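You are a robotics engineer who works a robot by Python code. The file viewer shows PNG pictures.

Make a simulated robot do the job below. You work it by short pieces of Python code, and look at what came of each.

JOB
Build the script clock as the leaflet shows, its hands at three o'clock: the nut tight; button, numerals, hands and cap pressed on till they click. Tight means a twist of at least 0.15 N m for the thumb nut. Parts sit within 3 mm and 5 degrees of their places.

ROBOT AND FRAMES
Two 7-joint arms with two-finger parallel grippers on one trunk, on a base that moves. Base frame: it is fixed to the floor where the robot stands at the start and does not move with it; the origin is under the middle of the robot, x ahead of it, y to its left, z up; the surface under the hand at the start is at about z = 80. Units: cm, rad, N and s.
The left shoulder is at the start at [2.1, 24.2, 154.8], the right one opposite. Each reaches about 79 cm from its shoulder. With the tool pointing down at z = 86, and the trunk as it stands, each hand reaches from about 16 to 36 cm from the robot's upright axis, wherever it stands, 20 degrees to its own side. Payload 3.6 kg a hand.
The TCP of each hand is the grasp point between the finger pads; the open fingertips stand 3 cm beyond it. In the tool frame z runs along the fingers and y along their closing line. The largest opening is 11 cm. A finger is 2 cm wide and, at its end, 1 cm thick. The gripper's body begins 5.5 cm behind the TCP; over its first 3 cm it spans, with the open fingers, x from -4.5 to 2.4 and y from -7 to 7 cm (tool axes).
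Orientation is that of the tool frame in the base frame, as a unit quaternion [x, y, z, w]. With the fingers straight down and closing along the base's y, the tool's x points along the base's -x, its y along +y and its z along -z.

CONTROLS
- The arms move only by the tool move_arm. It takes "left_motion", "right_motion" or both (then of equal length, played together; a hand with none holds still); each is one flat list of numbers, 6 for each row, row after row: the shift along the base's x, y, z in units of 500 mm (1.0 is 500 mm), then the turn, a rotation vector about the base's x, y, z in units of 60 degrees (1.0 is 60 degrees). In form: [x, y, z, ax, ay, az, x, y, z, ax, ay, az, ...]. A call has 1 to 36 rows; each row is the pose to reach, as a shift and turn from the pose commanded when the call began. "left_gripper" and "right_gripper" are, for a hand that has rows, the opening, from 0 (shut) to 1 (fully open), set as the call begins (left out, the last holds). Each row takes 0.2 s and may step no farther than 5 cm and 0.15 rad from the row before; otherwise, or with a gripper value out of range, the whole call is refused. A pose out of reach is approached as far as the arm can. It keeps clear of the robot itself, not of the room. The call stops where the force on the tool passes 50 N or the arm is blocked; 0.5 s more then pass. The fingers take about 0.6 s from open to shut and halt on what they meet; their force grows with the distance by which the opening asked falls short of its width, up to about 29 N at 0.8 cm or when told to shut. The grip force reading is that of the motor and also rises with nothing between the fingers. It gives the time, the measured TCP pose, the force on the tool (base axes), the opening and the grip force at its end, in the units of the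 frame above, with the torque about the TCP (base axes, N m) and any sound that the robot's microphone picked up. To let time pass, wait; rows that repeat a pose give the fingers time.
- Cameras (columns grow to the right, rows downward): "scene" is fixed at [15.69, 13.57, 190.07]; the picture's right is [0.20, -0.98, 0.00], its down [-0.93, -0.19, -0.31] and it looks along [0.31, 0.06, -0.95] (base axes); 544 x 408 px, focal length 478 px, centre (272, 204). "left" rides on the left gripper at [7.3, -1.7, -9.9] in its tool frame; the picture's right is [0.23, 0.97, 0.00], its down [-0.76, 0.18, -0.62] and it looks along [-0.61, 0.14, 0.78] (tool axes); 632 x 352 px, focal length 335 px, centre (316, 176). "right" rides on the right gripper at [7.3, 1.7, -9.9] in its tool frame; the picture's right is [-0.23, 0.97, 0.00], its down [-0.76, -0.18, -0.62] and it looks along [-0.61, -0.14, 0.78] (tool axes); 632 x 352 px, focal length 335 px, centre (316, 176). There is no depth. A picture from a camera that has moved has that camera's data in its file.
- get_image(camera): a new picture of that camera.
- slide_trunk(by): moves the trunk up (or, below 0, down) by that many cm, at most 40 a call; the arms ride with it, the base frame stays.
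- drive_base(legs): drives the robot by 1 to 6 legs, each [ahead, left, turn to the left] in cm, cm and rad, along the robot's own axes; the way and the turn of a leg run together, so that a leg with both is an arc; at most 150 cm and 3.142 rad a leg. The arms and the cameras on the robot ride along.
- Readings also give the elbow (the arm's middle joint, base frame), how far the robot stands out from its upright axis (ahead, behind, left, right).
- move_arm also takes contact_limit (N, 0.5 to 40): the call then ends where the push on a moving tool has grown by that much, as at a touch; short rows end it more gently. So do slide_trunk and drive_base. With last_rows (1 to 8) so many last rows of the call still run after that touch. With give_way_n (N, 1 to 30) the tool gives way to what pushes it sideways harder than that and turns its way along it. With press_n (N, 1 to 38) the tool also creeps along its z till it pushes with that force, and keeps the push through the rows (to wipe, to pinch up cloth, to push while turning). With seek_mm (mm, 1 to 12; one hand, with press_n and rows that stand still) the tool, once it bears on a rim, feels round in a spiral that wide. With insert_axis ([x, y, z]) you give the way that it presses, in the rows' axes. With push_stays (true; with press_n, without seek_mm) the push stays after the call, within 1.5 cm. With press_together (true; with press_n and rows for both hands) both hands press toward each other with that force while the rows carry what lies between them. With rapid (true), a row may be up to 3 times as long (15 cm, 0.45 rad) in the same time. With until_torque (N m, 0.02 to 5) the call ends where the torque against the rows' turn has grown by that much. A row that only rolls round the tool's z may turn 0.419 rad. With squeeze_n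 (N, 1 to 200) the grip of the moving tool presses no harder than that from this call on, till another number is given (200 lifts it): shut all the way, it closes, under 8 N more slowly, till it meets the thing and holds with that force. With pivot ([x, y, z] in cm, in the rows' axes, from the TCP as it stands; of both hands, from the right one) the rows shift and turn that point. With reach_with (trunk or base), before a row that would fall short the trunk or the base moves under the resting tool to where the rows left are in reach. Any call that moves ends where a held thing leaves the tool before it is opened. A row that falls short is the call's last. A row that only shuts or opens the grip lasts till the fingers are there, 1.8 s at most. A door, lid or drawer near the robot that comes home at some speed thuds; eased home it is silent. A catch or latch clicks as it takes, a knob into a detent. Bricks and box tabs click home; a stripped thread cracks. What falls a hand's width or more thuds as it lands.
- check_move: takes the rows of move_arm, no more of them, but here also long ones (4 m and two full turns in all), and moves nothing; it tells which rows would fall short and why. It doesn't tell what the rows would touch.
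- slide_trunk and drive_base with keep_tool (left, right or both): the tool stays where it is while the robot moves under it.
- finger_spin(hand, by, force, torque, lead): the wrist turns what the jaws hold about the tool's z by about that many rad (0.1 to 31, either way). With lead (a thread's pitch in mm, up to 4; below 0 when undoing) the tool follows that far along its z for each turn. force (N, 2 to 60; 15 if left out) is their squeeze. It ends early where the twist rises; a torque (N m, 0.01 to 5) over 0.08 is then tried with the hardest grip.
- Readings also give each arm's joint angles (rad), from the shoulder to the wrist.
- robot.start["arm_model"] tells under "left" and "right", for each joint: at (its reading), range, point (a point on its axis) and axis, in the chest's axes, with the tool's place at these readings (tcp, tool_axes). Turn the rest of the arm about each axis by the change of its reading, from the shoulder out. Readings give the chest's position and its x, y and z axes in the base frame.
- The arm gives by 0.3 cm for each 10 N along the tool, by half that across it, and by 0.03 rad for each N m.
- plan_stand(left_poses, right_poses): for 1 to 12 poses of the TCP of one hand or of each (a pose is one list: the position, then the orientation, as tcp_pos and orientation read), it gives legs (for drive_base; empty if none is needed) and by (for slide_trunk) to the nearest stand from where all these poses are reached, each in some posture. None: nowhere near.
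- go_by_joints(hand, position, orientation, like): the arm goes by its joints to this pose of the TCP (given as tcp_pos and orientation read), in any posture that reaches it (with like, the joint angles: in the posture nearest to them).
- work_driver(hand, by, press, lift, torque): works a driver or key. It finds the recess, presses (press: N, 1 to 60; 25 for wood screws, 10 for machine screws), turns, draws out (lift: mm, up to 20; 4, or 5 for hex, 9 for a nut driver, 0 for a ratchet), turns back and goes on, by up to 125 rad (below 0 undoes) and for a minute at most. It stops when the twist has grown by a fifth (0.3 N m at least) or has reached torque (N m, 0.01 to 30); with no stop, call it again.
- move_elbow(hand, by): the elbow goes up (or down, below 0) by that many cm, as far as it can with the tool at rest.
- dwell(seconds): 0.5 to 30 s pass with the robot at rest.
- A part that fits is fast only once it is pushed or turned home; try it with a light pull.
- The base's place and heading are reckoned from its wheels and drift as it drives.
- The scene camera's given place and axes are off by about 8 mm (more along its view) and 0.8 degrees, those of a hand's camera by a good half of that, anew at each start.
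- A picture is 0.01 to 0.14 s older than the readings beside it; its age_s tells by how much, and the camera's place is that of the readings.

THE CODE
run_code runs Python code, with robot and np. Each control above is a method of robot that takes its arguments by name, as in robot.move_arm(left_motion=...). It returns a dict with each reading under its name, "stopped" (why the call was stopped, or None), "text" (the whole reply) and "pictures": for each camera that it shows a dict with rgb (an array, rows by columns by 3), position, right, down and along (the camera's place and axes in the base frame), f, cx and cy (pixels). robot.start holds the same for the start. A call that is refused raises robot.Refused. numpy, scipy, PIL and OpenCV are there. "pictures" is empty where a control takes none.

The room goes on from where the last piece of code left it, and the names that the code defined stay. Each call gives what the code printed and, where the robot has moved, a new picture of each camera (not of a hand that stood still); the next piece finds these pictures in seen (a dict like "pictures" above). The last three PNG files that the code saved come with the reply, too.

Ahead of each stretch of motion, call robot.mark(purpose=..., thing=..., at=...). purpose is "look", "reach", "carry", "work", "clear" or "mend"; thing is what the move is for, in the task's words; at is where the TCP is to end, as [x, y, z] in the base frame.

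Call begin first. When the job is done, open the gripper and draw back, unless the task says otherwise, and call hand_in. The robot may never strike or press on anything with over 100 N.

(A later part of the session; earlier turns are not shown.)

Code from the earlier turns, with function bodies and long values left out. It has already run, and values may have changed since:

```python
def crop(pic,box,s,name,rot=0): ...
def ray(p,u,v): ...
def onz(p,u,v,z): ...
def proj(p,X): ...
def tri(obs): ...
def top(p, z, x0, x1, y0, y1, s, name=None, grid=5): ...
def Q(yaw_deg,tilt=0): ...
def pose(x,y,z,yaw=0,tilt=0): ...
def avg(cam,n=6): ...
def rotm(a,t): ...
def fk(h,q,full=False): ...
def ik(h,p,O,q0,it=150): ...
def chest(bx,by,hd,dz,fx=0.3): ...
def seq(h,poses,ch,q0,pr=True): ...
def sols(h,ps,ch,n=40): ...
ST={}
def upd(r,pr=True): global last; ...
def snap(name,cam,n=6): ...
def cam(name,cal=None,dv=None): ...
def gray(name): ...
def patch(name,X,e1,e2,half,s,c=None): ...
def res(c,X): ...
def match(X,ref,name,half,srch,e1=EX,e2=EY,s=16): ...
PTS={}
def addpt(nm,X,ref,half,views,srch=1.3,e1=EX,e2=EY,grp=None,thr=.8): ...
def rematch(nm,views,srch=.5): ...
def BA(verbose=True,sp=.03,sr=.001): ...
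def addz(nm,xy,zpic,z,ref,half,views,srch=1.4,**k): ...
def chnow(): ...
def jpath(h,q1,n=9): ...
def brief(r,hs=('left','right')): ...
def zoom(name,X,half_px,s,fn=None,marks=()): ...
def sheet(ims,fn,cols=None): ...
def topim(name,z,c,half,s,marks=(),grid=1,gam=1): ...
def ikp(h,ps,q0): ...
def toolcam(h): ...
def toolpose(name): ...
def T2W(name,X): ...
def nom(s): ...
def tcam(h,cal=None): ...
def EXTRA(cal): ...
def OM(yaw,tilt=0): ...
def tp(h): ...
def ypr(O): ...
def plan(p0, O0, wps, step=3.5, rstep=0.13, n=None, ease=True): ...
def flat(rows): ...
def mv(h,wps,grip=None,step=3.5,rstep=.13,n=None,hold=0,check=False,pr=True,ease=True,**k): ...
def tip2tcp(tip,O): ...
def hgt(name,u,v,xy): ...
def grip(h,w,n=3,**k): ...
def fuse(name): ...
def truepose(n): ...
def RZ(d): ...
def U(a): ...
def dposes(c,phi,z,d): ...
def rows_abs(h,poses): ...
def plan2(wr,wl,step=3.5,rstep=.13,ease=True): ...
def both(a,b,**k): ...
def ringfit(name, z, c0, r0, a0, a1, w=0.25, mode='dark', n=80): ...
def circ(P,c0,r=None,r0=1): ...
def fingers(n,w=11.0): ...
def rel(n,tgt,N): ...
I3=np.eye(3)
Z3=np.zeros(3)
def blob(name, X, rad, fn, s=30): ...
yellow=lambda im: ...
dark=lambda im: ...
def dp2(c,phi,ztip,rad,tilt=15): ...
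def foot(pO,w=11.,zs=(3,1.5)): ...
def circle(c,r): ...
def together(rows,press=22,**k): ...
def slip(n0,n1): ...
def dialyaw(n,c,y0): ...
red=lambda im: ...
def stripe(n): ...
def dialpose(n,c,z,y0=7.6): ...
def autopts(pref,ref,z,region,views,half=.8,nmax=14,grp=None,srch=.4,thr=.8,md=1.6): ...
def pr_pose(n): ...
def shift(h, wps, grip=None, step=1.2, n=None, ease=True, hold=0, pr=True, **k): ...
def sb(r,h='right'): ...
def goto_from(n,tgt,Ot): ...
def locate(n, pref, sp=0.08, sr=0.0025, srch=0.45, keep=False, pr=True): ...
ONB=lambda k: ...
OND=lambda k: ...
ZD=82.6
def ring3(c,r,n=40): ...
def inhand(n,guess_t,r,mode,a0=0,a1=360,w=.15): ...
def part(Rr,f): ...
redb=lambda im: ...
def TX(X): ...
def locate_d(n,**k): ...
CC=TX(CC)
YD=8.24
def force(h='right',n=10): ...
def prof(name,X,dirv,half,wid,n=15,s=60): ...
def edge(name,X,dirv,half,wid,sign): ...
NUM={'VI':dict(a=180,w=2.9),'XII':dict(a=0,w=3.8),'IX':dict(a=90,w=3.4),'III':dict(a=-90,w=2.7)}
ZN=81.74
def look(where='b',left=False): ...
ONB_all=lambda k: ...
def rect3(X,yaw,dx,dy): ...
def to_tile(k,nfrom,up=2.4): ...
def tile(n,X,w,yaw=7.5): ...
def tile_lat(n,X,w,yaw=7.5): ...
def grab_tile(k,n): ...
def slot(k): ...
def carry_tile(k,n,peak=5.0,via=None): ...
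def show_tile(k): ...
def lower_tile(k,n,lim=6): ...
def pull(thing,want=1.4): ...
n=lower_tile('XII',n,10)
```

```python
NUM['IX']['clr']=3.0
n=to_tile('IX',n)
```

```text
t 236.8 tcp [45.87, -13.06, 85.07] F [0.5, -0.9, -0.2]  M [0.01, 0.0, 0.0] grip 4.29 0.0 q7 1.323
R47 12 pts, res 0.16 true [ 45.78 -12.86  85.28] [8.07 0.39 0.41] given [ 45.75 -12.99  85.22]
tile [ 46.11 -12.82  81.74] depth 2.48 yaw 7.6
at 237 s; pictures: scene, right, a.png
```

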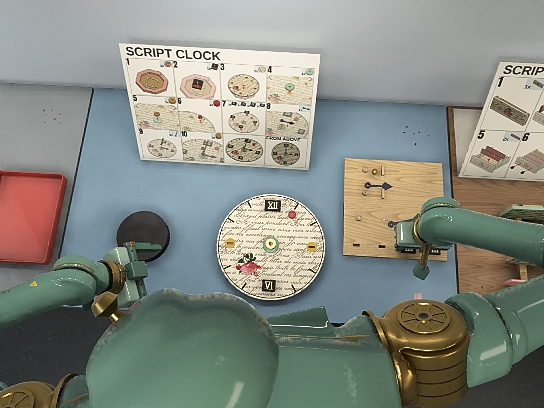

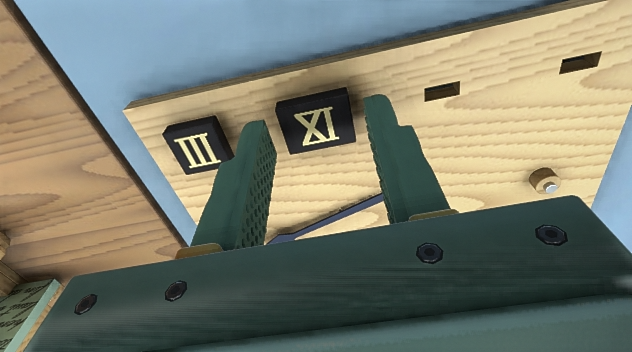

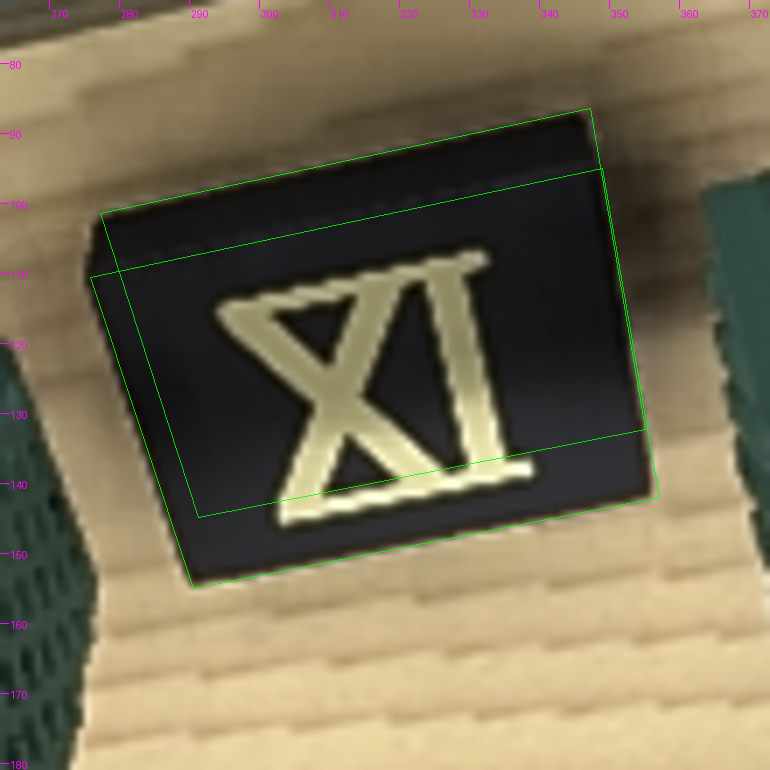

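```python
def carry_tile2(k,n,prof_):
    q=NUM[k];Oc=RZ(YD)@q['R'].T;Oc=OM(ypr(Oc)[0]);S=slot(k);tg=np.r_[S[:2],ZD+.9+1.3]-Oc@q['t']
    d,Rr=goto_from(n,tg,Oc)
    rows=plan(Z3,I3,[(np.array([0,0,1.2]),I3)]+[(d*[f,f,0]+[0,0,h],part(Rr,f)) for f,h in prof_]+[(d,Rr)],3.0)
    p=truepose(n)[0];dist=np.linalg.norm((p+rows[:,:3])[:,:2]-CC[:2],axis=1);print('lowest tab near shaft',[(round(a,1),round(b,1)) for a,b in zip(dist,p[2]+rows[:,2]-q['t'][2]-1.45) if a<6])
    t=robot.check_move(right_motion=flat(rows))['text']
    if 'every' not in t:print(t);return n
    robot.mark(purpose='carry',thing='numeral '+k,at=list(map(float,tg)))
    r=sb(robot.move_arm(right_motion=flat(rows)))
    return show_tile(k)
n=grab_tile('IX',n)
if abs(ST['right_grip_width']-3.27)<.2: n=carry_tile2('IX',n,[(.04,2.8),(.45,6.8),(.84,6.9),(.97,4.8)])
```

```text
tile [ 46.11 -12.82  81.74] depth 2.48 yaw 7.6
width 3.34 lateral -0.03
t 237.5 tcp [46.44, -12.86, 84.12] F [0.7, -0.2, 0.3]  M [-0.01, 0.01, 0.0] grip 4.29 0.2 q7 1.323
t 238.4 tcp [46.28, -12.84, 84.09] F [-0.6, 0.5, -1.1] [-0.28, -0.39, 0.36] M [0.05, -0.01, 0.0] grip 3.29 29.2 q7 1.337
R48 7 pts, res 0.11 true [ 46.24 -12.72  84.11] [ 7.2  -0.34 -0.51] given [ 46.23 -12.76  84.17]
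tile [ 46.06 -12.86  81.74] depth 2.49 yaw 7.8
in tool [ 0.181 -0.094  2.37 ]
lowest tab near shaft [(np.float64(5.7), np.float64(87.2)), (np.float64(2.7), np.float64(87.2)), (np.float64(0.4), np.float64(87.2)), (np.float64(2.7), np.float64(87.2)), (np.float64(5.1), np.float64(86.7))]
t 242.5 tcp [39.21, 27.83, 87.28] F [0.2, -1.2, 0.0]  M [0.0, 0.01, -0.01] grip 3.29 29.0 q7 2.286
R49 16 pts, res 0.13 true [39.35 27.87 87.33] [7.51 0.27 0.06] given [39.25 27.83 87.21]
tile [39.18 27.85 84.95] slot [39.13 27.79 82.6 ] yaw 7.81
at 242 s; pictures: scene, right, a.png
```

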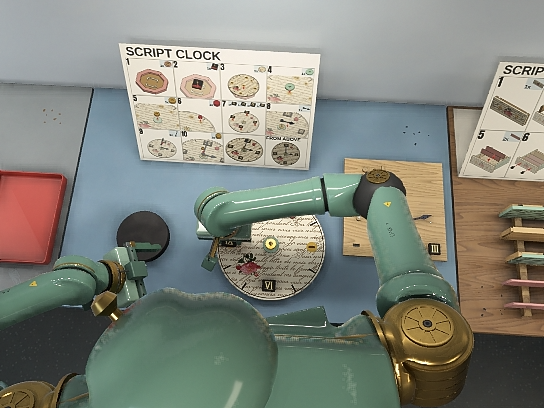

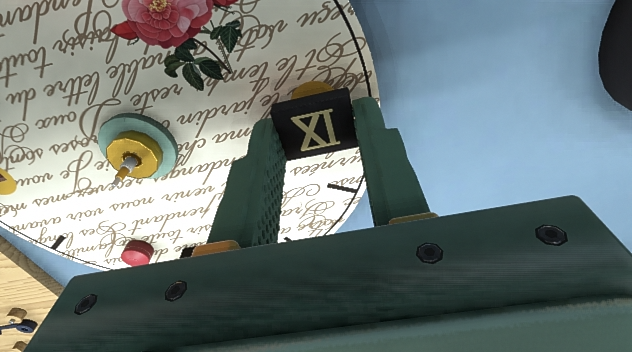

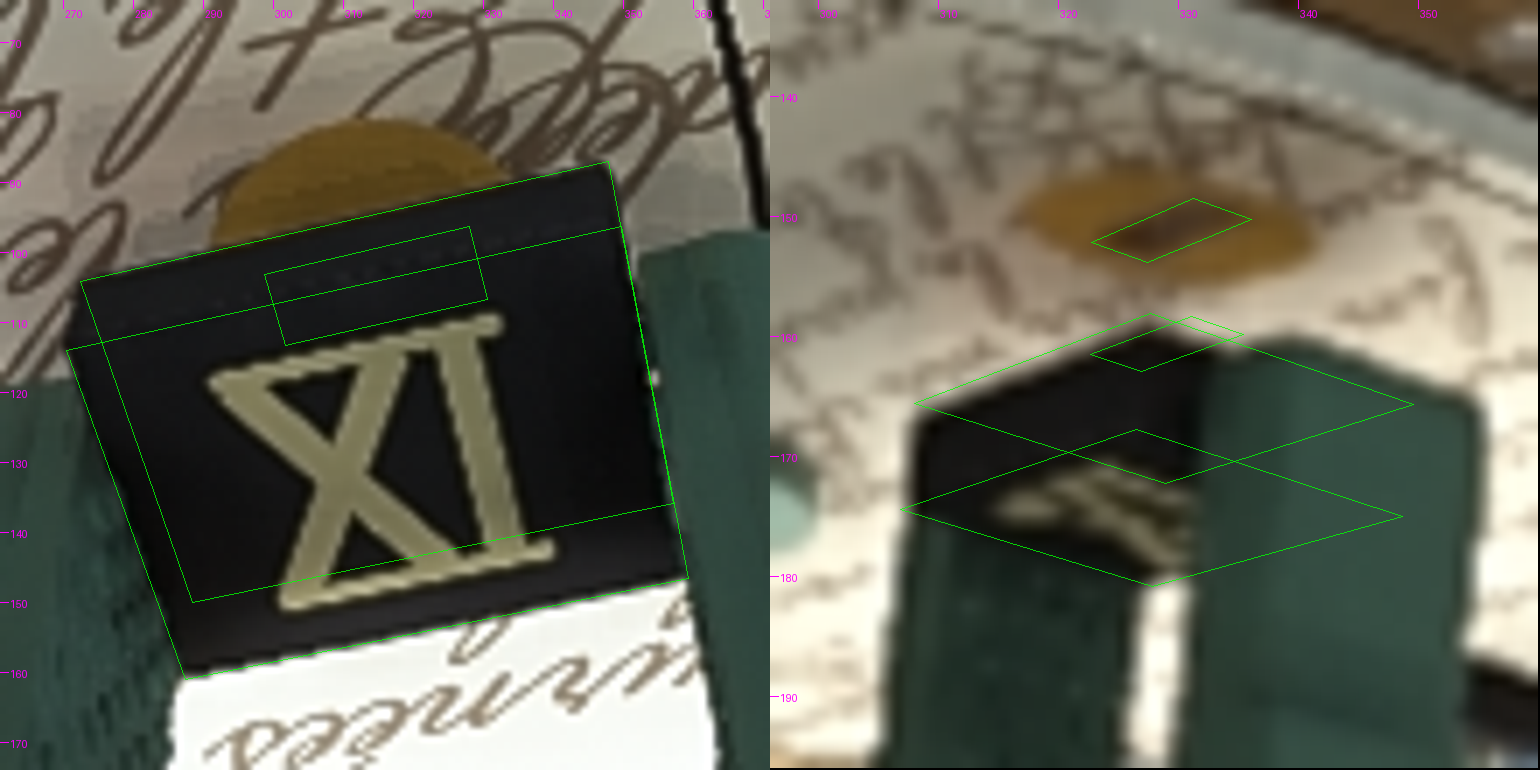

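```python
def pull(thing,want=1.4):
    fz=robot.dwell(seconds=.5)['right_mean force'][2];dz=(fz+want)/37.;print('resting force',fz)
    if dz<.01:return fz
    robot.mark(purpose='work',thing=thing,at=[float(x) for x in np.array(ST['right_tcp_pos'])+[0,0,dz]])
    r=shift('right',[([0,0,min(dz,.35)],I3)],n=2,hold=2);return r['right_mean force'][2]
n=lower_tile('IX',n,8)
if 'snap' in last['text']: f=pull('numeral IX')
```

```text
t 244.5 tcp [39.34, 27.7, 86.33] F [0.5, 0.9, 2.5]  M [0.0, -0.05, 0.0] grip 3.29 28.5 q7 2.251
  >> stopped in row 8 (right hand): the force on the tool changed by as much as was asked; the commanded pose now lies on the row's line, as far along as the tool got
R50 14 pts, res 0.16 true [39.47 27.71 86.28] [8.01 0.38 0.18] given [39.31 27.59 86.16]
tile [39.3  27.69 83.91] slot [39.13 27.79 82.6 ] yaw 8.30
at 244 s; pictures: scene, right, a.png
```

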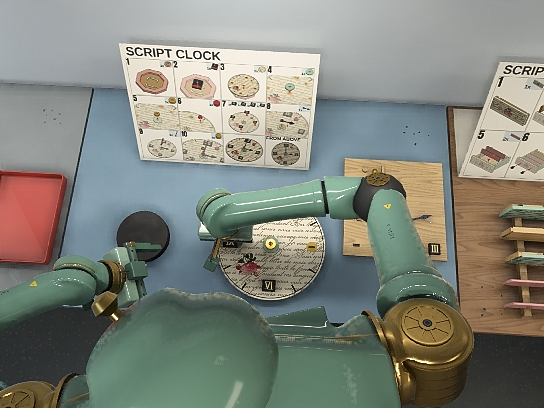

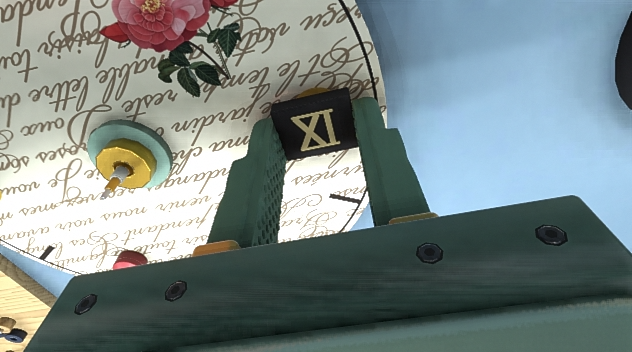

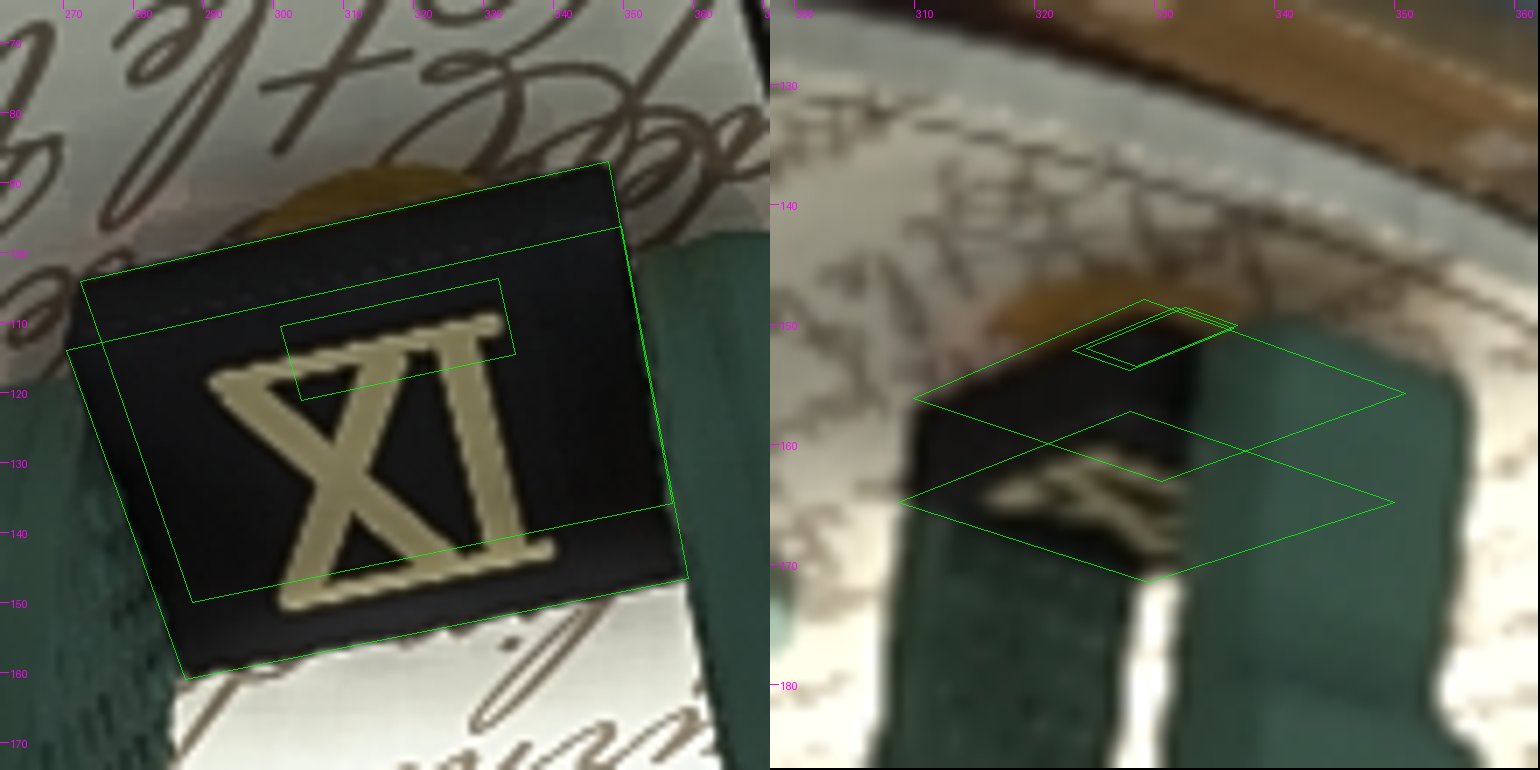

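```python
p,O=truepose(n);X=p+O@NUM['IX']['t'];dd=np.r_[(slot('IX')-X)[:2],0]*.9
rows=np.array([np.r_[dd*.5+[0,0,.14],0,0,0],np.r_[dd+[0,0,.12],0,0,0]]+[np.r_[dd+[0,0,z],0,0,0] for z in(-.05,-.22,-.4,-.56,-.72)])
robot.mark(purpose='work',thing='numeral IX',at=[39.3,27.8,85.8])
r=sb(robot.move_arm(right_motion=flat(rows),contact_limit=9))
n=show_tile('IX')
if 'snap' in r['text']: f=pull('numeral IX')
```

```text
t 246.2 tcp [39.19, 27.71, 85.62] F [0.2, -0.3, 6.9]  M [-0.09, 0.1, -0.01] grip 3.29 28.8 q7 2.239
  >> heard: snap
R51 12 pts, res 0.13 true [39.33 27.83 85.82] [8.28 0.05 0.03] given [39.16 27.85 85.78]
tile [39.16 27.81 83.45] slot [39.13 27.79 82.6 ] yaw 8.58
resting force 6.41
t 247.5 tcp [39.17, 27.71, 85.62] F [1.6, 0.7, 4.4] [1.2, -0.08, 3.88] M [-0.12, 0.1, 0.02] grip 3.29 29.2 q7 2.243
at 248 s; pictures: scene, right, a.png
```

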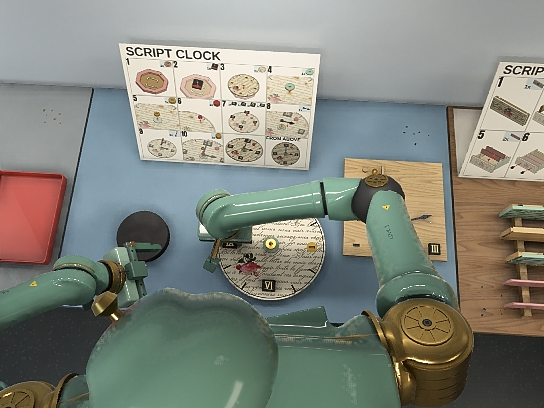

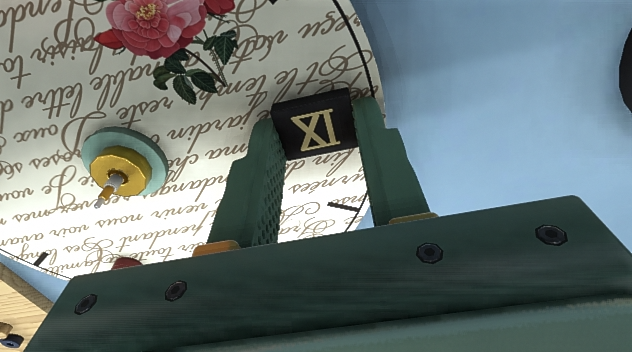

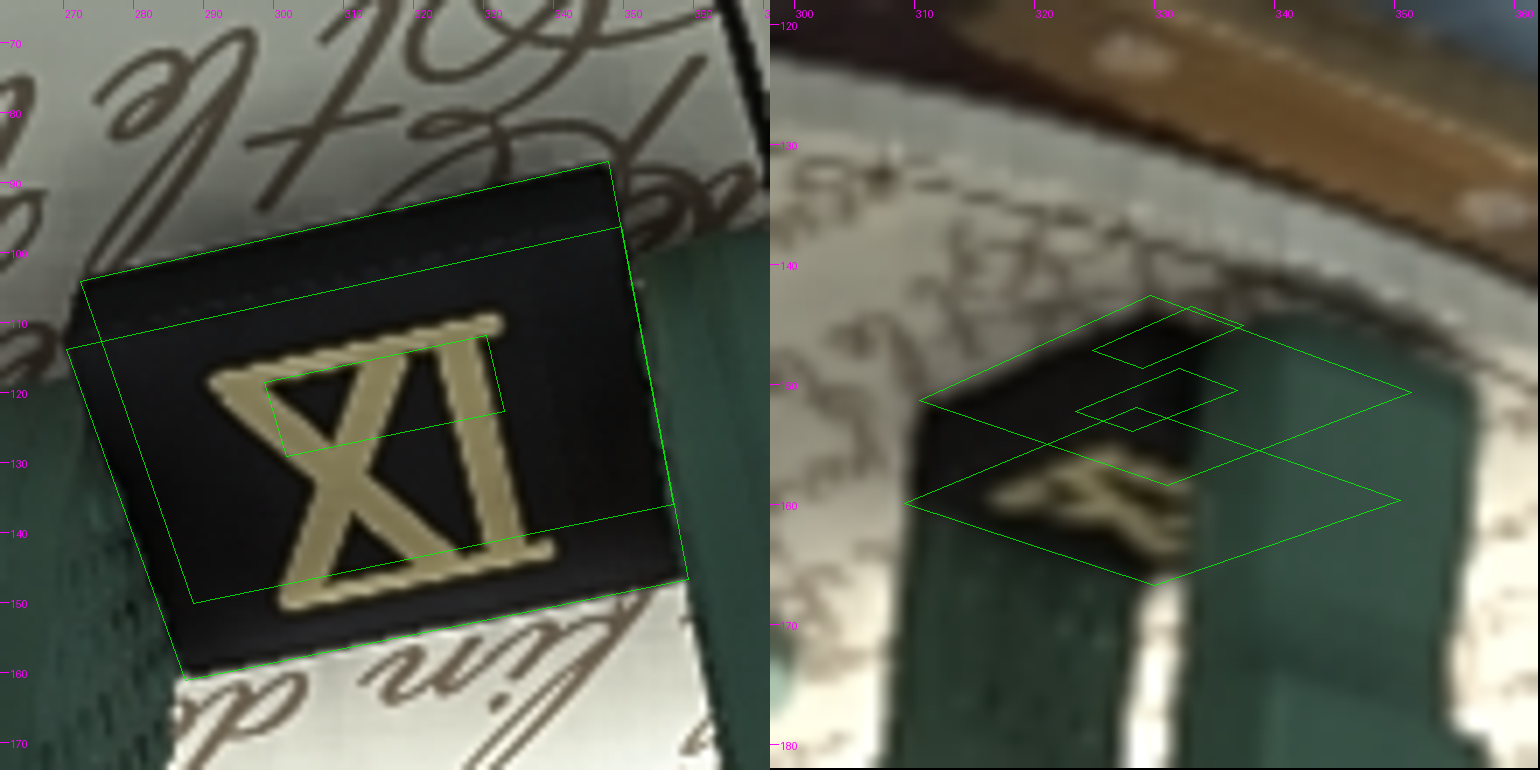

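```python
r=shift('right',[([0,0,.125],I3)],n=2,hold=2)
```

```text
t 248.4 tcp [39.15, 27.71, 85.64] F [-0.1, 0.3, -1.3] [-0.01, -0.28, -0.81] M [-0.07, 0.07, 0.03] grip 3.29 30.0 q7 2.243
at 248 s; pictures: scene
```

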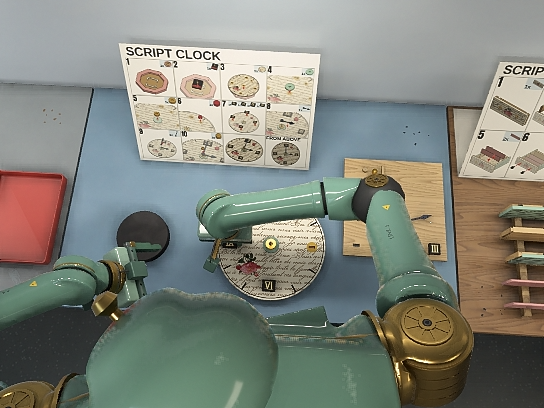

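```python
def leave_to(nfrom,tg,Ot,prof_,grip,thing,up=2.4,rstep=.13):
    d,Rr=goto_from(nfrom,tg,Ot)
    rows=np.vstack([np.zeros((1,6)),plan(Z3,I3,[(np.array([0,0,up]),I3)]+[(d*[f,f,0]+[0,0,h],part(Rr,f)) for f,h in prof_]+[(d,Rr)],3.2,rstep)])
    t=robot.check_move(right_motion=flat(rows))['text']
    if 'every' not in t:print(t);return None
    robot.mark(purpose='reach',thing=thing,at=list(map(float,tg)))
    return sb(robot.move_arm(right_motion=flat(rows),right_gripper=grip/11))
q=NUM['III']
r=leave_to(n,np.r_[q['xy'],85.5],OM(7.5),[(.08,4.4),(.35,4.7),(.93,1.0)],q['w']+1,'numeral III')
n,p,O=look();X,yw=tile(n,np.r_[q['xy'],ZN],q['w'])
sheet([zoom(n,X,55,7,marks=[rect3(X,7.5,1.25,q['w']/2),rect3(X-[0,0,.9],7.5,1.25,q['w']/2)])],'a.png')
```

```text
t 252.9 tcp [46.88, -18.98, 85.5] F [0.1, -0.8, -0.3]  M [-0.03, 0.02, -0.01] grip 3.57 0.0 q7 1.056
R52 10 pts, res 0.12 true [ 46.79 -18.84  85.57] [7.6  0.09 0.34] given [ 46.76 -18.85  85.57]
tile [ 46.91 -18.83  81.74] depth 2.49 yaw 7.6
at 253 s; pictures: scene, right, a.png
```

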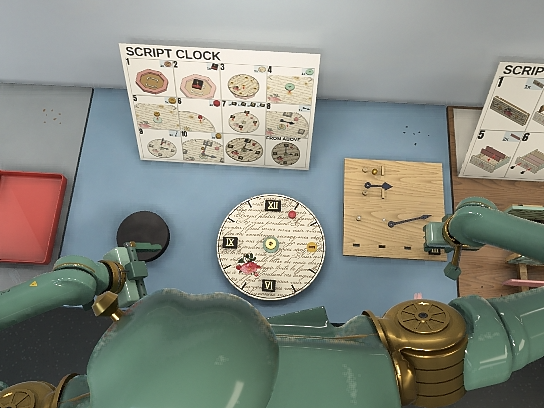

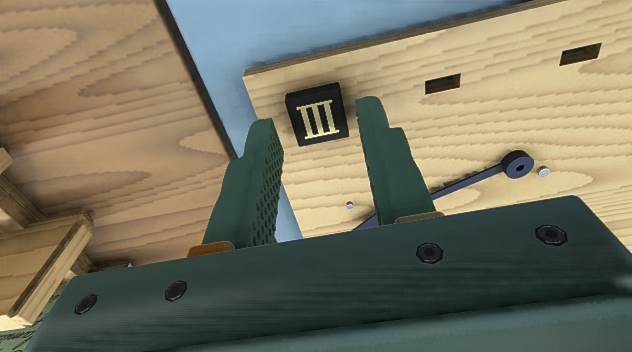

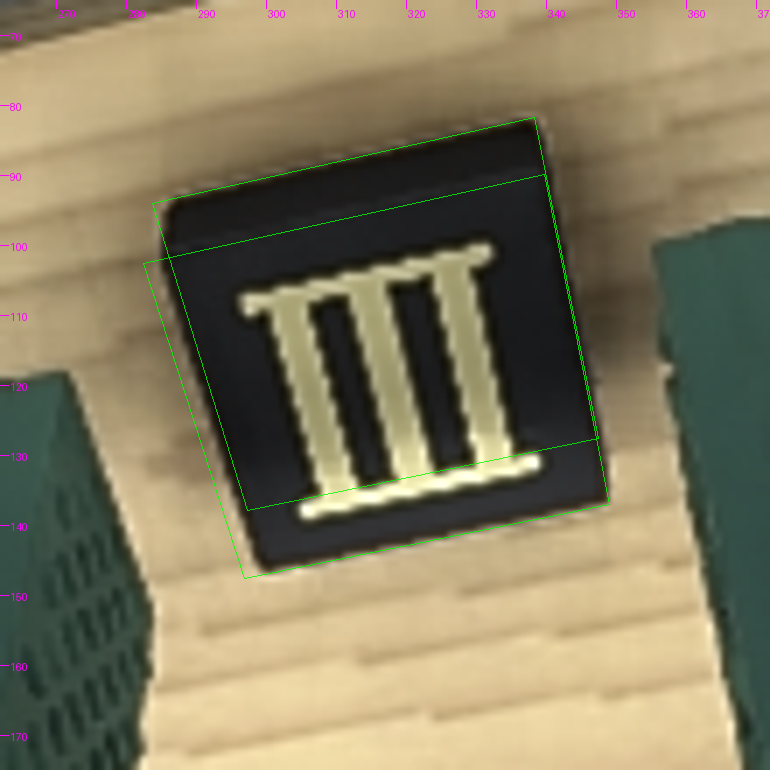

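```python
NUM['III']['w']=2.54
n=grab_tile('III',n)
if abs(ST['right_grip_width']-2.48)<.2: n=carry_tile2('III',n,[(.05,2.7),(.5,4.4),(.92,3.9)])
```

```text
tile [ 46.91 -18.83  81.74] depth 2.49 yaw 7.7
width 2.56 lateral 0.07
t 253.9 tcp [47.07, -18.87, 84.14] F [0.1, 0.5, -0.6]  M [-0.01, -0.01, 0.0] grip 3.57 0.2 q7 1.084
t 254.5 tcp [46.96, -18.76, 83.98] F [0.5, -0.3, -0.3] [0.07, 0.18, 0.11] M [0.03, -0.01, 0.02] grip 2.53 29.2 q7 1.082
R53 5 pts, res 0.08 true [ 46.96 -18.74  84.11] [ 7.26  0.18 -0.12] given [ 47.   -18.81  84.15]
tile [ 46.97 -18.75  81.74] depth 2.49 yaw 6.9
in tool [ 0.001 -0.003  2.368]
lowest tab near shaft []
t 257.4 tcp [41.83, 9.35, 87.19] F [-0.3, 0.7, 0.1]  M [0.0, -0.04, 0.01] grip 2.53 28.6 q7 2.082
R54 10 pts, res 0.19 true [41.93  9.43 87.1 ] [ 8.23 -0.26  0.06] given [41.82  9.32 87.03]
tile [41.92  9.43 84.73] slot [41.81  9.29 82.6 ] yaw 8.47
at 257 s; pictures: scene, right, a.png
```

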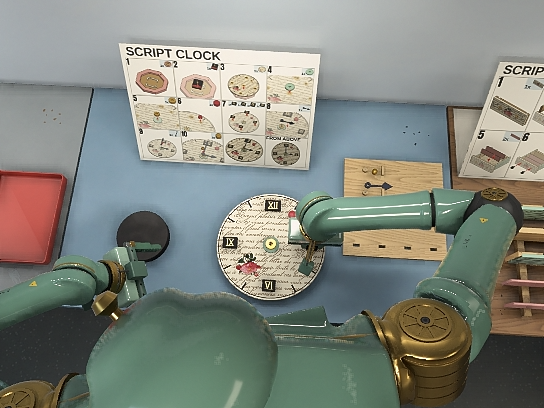

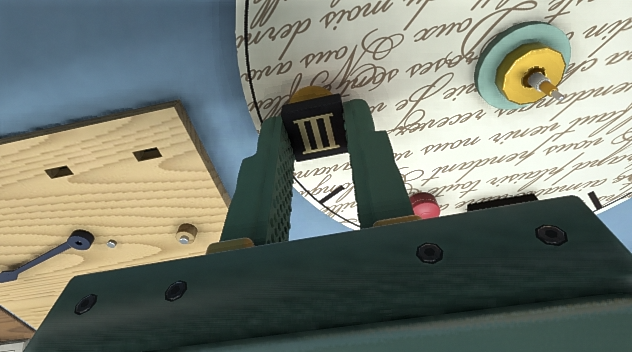

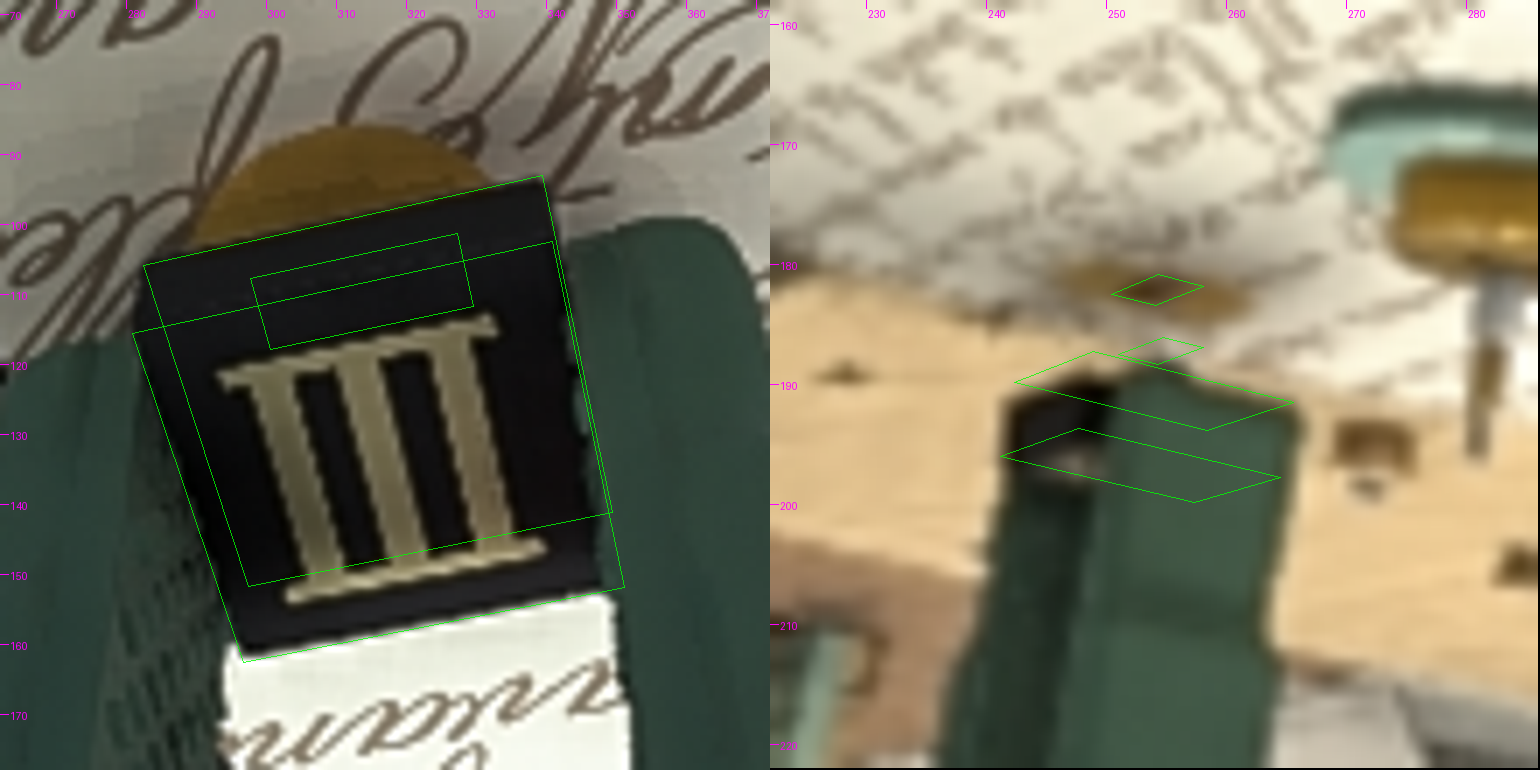

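```python
n=lower_tile('III',n,6)
if 'snap' in last['text']: f=pull('numeral III')
```

```text
t 259.5 tcp [41.65, 9.05, 85.79] F [1.0, 0.3, 0.9]  M [-0.06, -0.07, -0.03] grip 2.53 29.3 q7 2.066
  >> heard: snap
  >> stopped in row 7 (right hand): the force on the tool changed by as much as was asked; the commanded pose now lies on the row's line, as far along as the tool got
R55 7 pts, res 0.28 true [41.85  9.28 85.78] [8.3  0.16 0.09] given [41.7   9.13 85.76]
tile [41.85  9.28 83.41] slot [41.81  9.29 82.6 ] yaw 8.54
resting force 1.74
t 260.9 tcp [41.63, 9.04, 85.81] F [2.4, 4.2, -1.9] [2.24, 3.01, -2.14] M [0.05, -0.13, -0.08] grip 2.53 29.2 q7 2.066
at 261 s; pictures: scene, right, a.png
```

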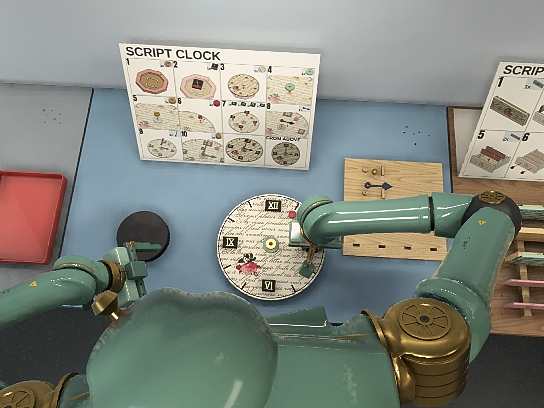

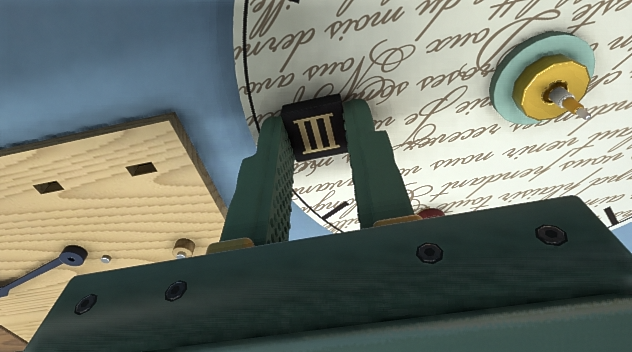

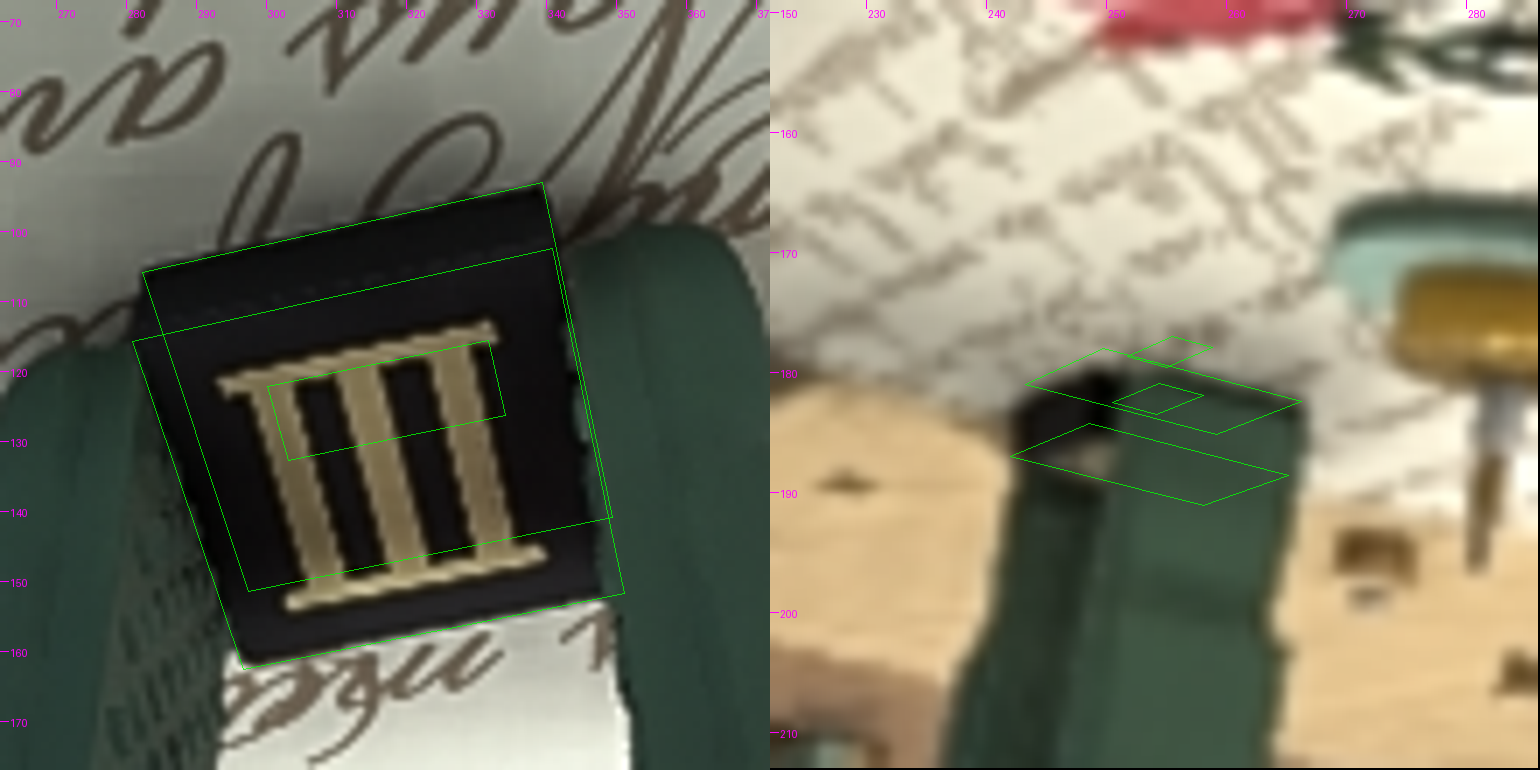

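```python
HH=np.array([59.65,-1.62]);MH=np.array([50.9,-8.3])
def holefit(n,c,z,r,mode='out+'):
    o=circ(ringfit(n,z,c,r,0,360,.22,mode),c,r0=r);return circ(ringfit(n,z,o[0],o[0][2],0,360,.12,mode),o[0],r0=r)
def tri_hole(views,c,z,r):
    ob=[]
    for n in views:
        o=holefit(n,c,z,r);print(n,o);ob.append((cam(n),*proj(cam(n),[*o[0][:2],z])))
    return tri(ob)
print(tri_hole(['R20','R21','R24','R25','R3'],HH,81.5,.28))
print(tri_hole(['R25','R43','R52','R33','R2'],MH,81.5,.2))
print(PTS['htip']['X'])
sheet([topim('R20',81.05,(60,-3.8),5,65),topim('R24',81.5,(60,-2.5),3.5,93),topim('R43',81.05,(52.5,-11),6,54),zoom('R25',[*MH,81.3],32,10)],'a.png',2)
```

```text
R20 (array([59.734, -1.669,  0.288]), np.float64(0.00943047169903194), 80)
R21 (array([59.738, -1.653,  0.283]), np.float64(0.009137298319987303), 80)
R24 (array([59.703, -1.652,  0.28 ]), np.float64(0.009974371685192107), 80)
R25 (array([59.703, -1.645,  0.276]), np.float64(0.0102220019696945), 80)
R3 (array([59.678, -1.705,  0.325]), np.float64(0.0007308575084247482), 80)
(array([59.717, -1.664, 81.49 ]), [array([ 0.2, -0.4]), array([-0. , -0.6]), array([-0.2,  0. ]), array([-0.4,  0. ]), array([0.3, 0.5])])
R25 (array([50.993, -8.337,  0.235]), np.float64(0.014130255116017537), 80)
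R43 (array([51.036, -8.318,  0.2  ]), np.float64(0.007176930203384238), 80)
R52 (array([51.03 , -8.29 ,  0.195]), np.float64(0.008823840036636041), 80)
R33 (array([51.023, -8.329,  0.208]), np.float64(0.0031067902510021617), 80)
R2 (array([50.996, -8.327,  0.22 ]), np.float64(0.010867724191104294), 80)
(array([50.99 , -8.314, 81.538]), [array([0.3, 0.3]), array([-0. , -0.1]), array([ 0.1, -0.1]), array([-0. , -0.1]), array([-0.2,  0.1])])
[60.512 -6.537 80.944]
at 261 s; pictures: a.png
```

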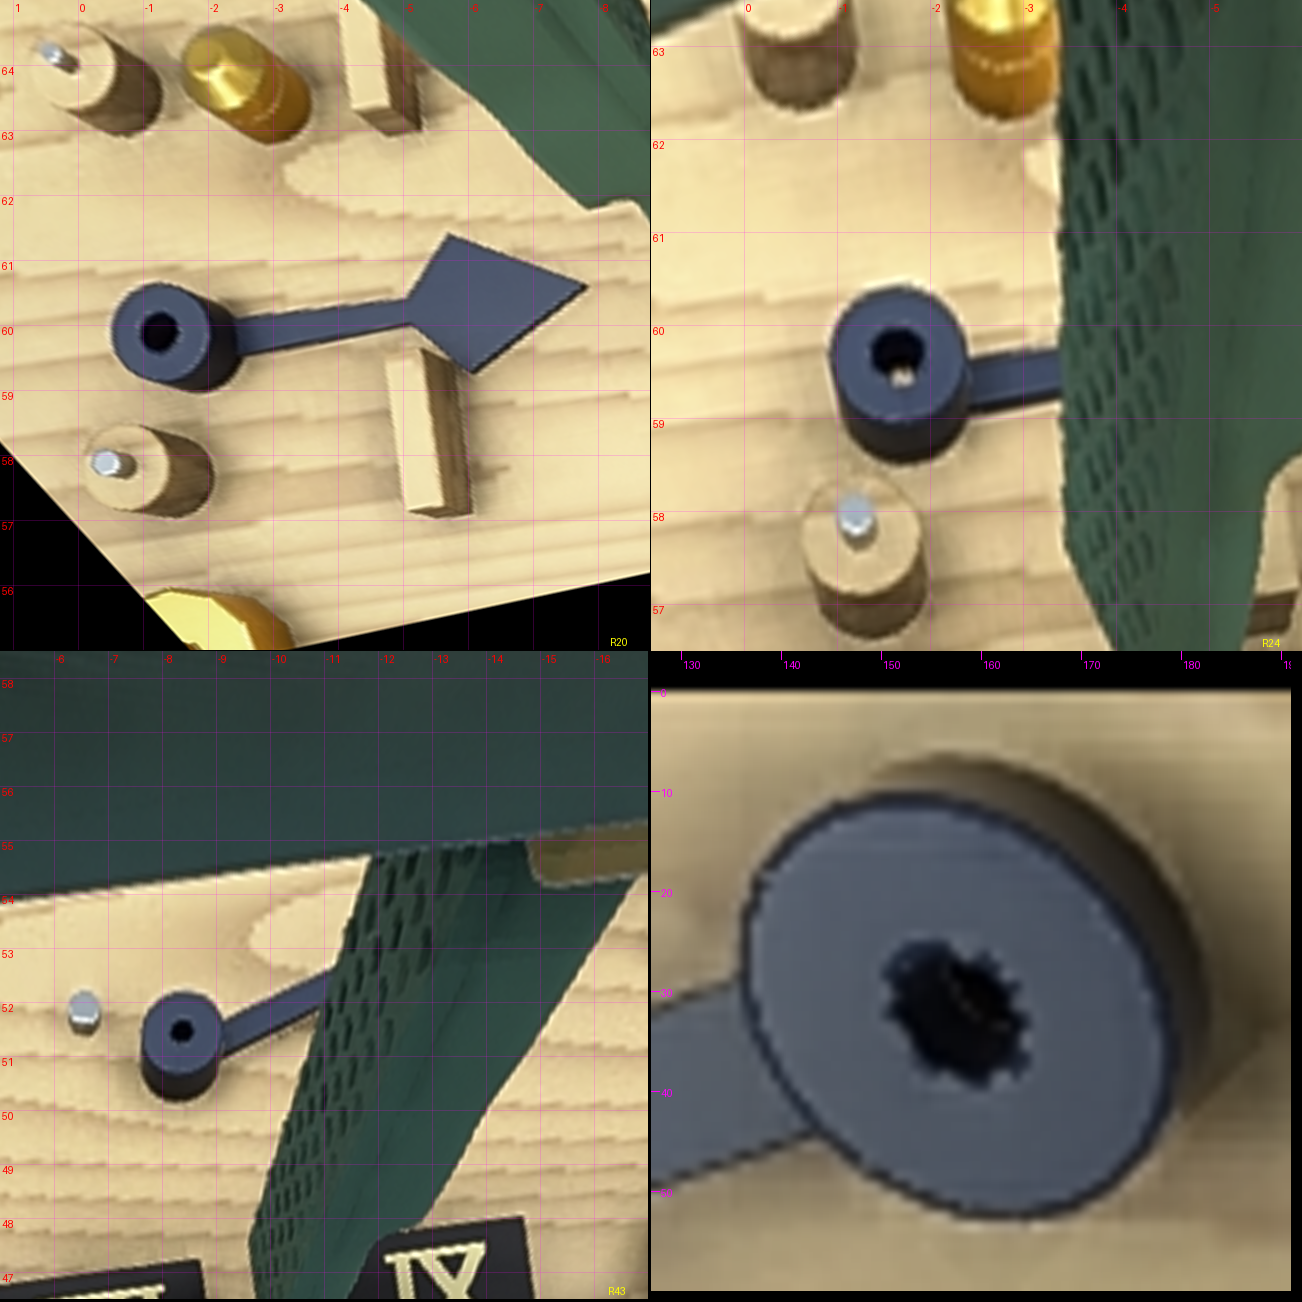

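```python
HH=np.array([59.71,-1.66]);ZH=81.5
r=leave_to(n,np.r_[HH+.12*U(8.6)[:2],85.6],OM(8.6),[(.35,3.0),(.9,1.2)],2.4,'hour hand',up=2.0)
n,p,O=look()
h=holefit(n,HH,ZH,.28);print(h)
sheet([topim(n,80.96,(60,-4),4.5,80),topim(n,ZH,HH,3,120,marks=[ring3([*h[0][:2],0],.75)])],'a.png')
```

```text
t 264.2 tcp [59.59, -1.77, 85.6] F [-0.4, 0.3, -0.1]  M [0.0, 0.0, 0.01] grip 2.55 5.0 q7 1.262
  >> heard: pop
R56 5 pts, res 0.15 true [59.46 -1.64 85.65] [ 8.03 -0.2  -0.08] given [59.4  -1.82 85.67]
(array([59.802, -1.522,  0.188]), np.float64(0.01843122346731582), 77)
at 264 s; pictures: scene, right, a.png
```

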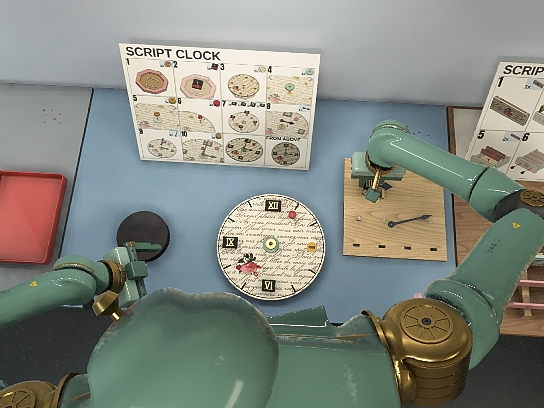

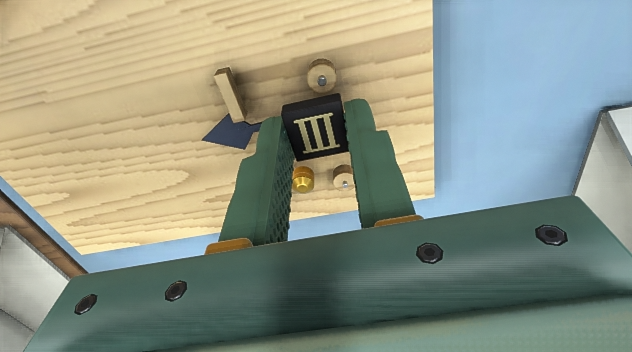

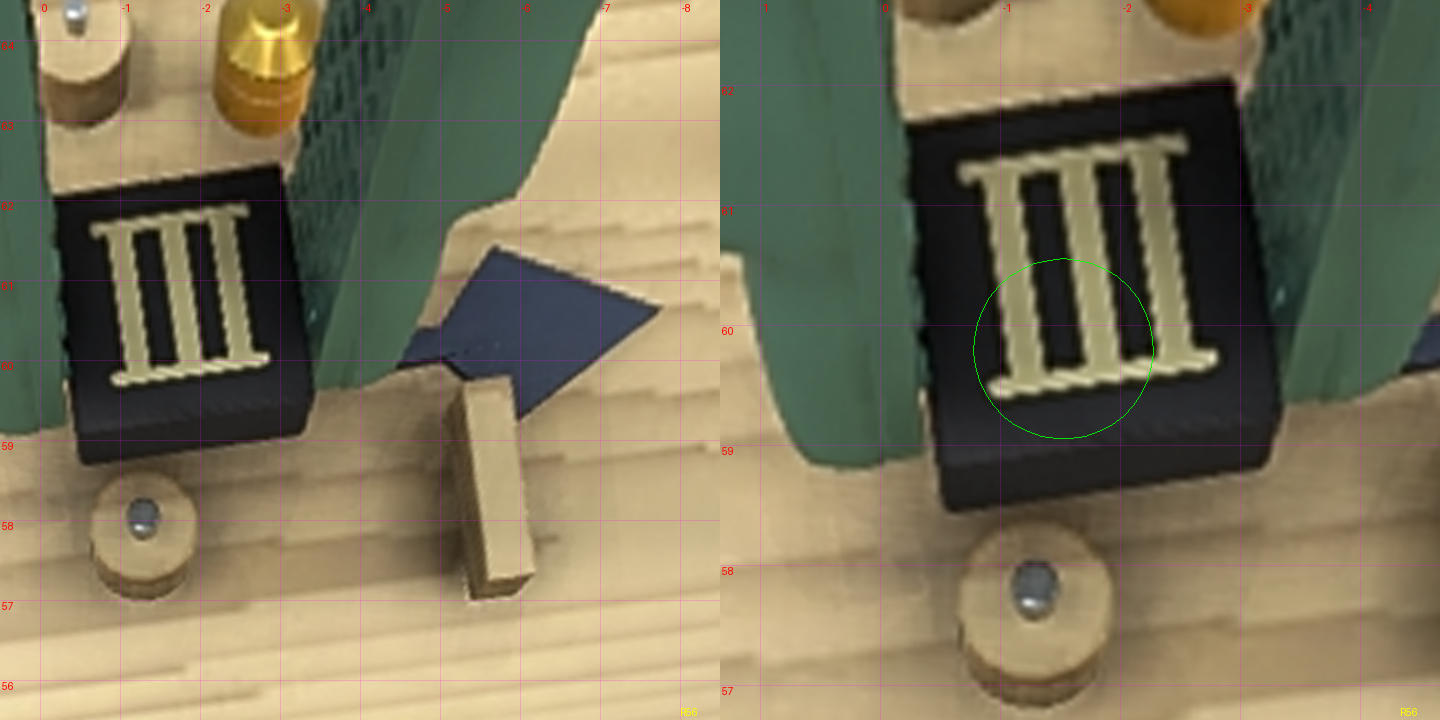

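```python
q=NUM['III'];X0=p+O@q['t'];X,yw=tile(n,X0,q['w'],ypr(O)[0]+.24);print(X-X0)
t=O.T@(X-p);t[1]=0;print(t,q['t']);q['t']=np.array([t[0],0,q['t'][2]])
Oc=OM(ypr(RZ(YD)@q['R'].T)[0]);tg=np.r_[slot('III')[:2],ZD+.9+1.3]-Oc@q['t'];d,Rr=goto_from(n,tg,Oc)
rows=plan(Z3,I3,[(d*[.05,.05,0]+[0,0,1.5],I3),(d*[.5,.5,0]+[0,0,3.0],part(Rr,.5)),(d*[.92,.92,0]+[0,0,d[2]+.9],Rr),(d,Rr)],3.0)
robot.mark(purpose='mend',thing='numeral III',at=list(map(float,tg)))
r=sb(robot.move_arm(right_motion=flat(rows),right_gripper=0.))
n=show_tile('III')
```

```text
tile [59.42 -1.65 83.28] depth 2.46 yaw 8.0
[-0.032 -0.005  0.   ]
[0.033 0.    2.368] [0.001 0.    2.368]
t 266.5 tcp [42.03, 9.16, 87.27] F [0.1, 0.3, -0.5]  M [0.02, -0.01, 0.01] grip 2.48 26.2 q7 2.08
R57 11 pts, res 0.32 true [42.18  9.32 87.24] [ 8.32 -0.09 -0.17] given [41.95  9.14 87.21]
tile [42.15  9.31 84.87] slot [41.81  9.29 82.6 ] yaw 8.56
at 266 s; pictures: scene, right, a.png
```

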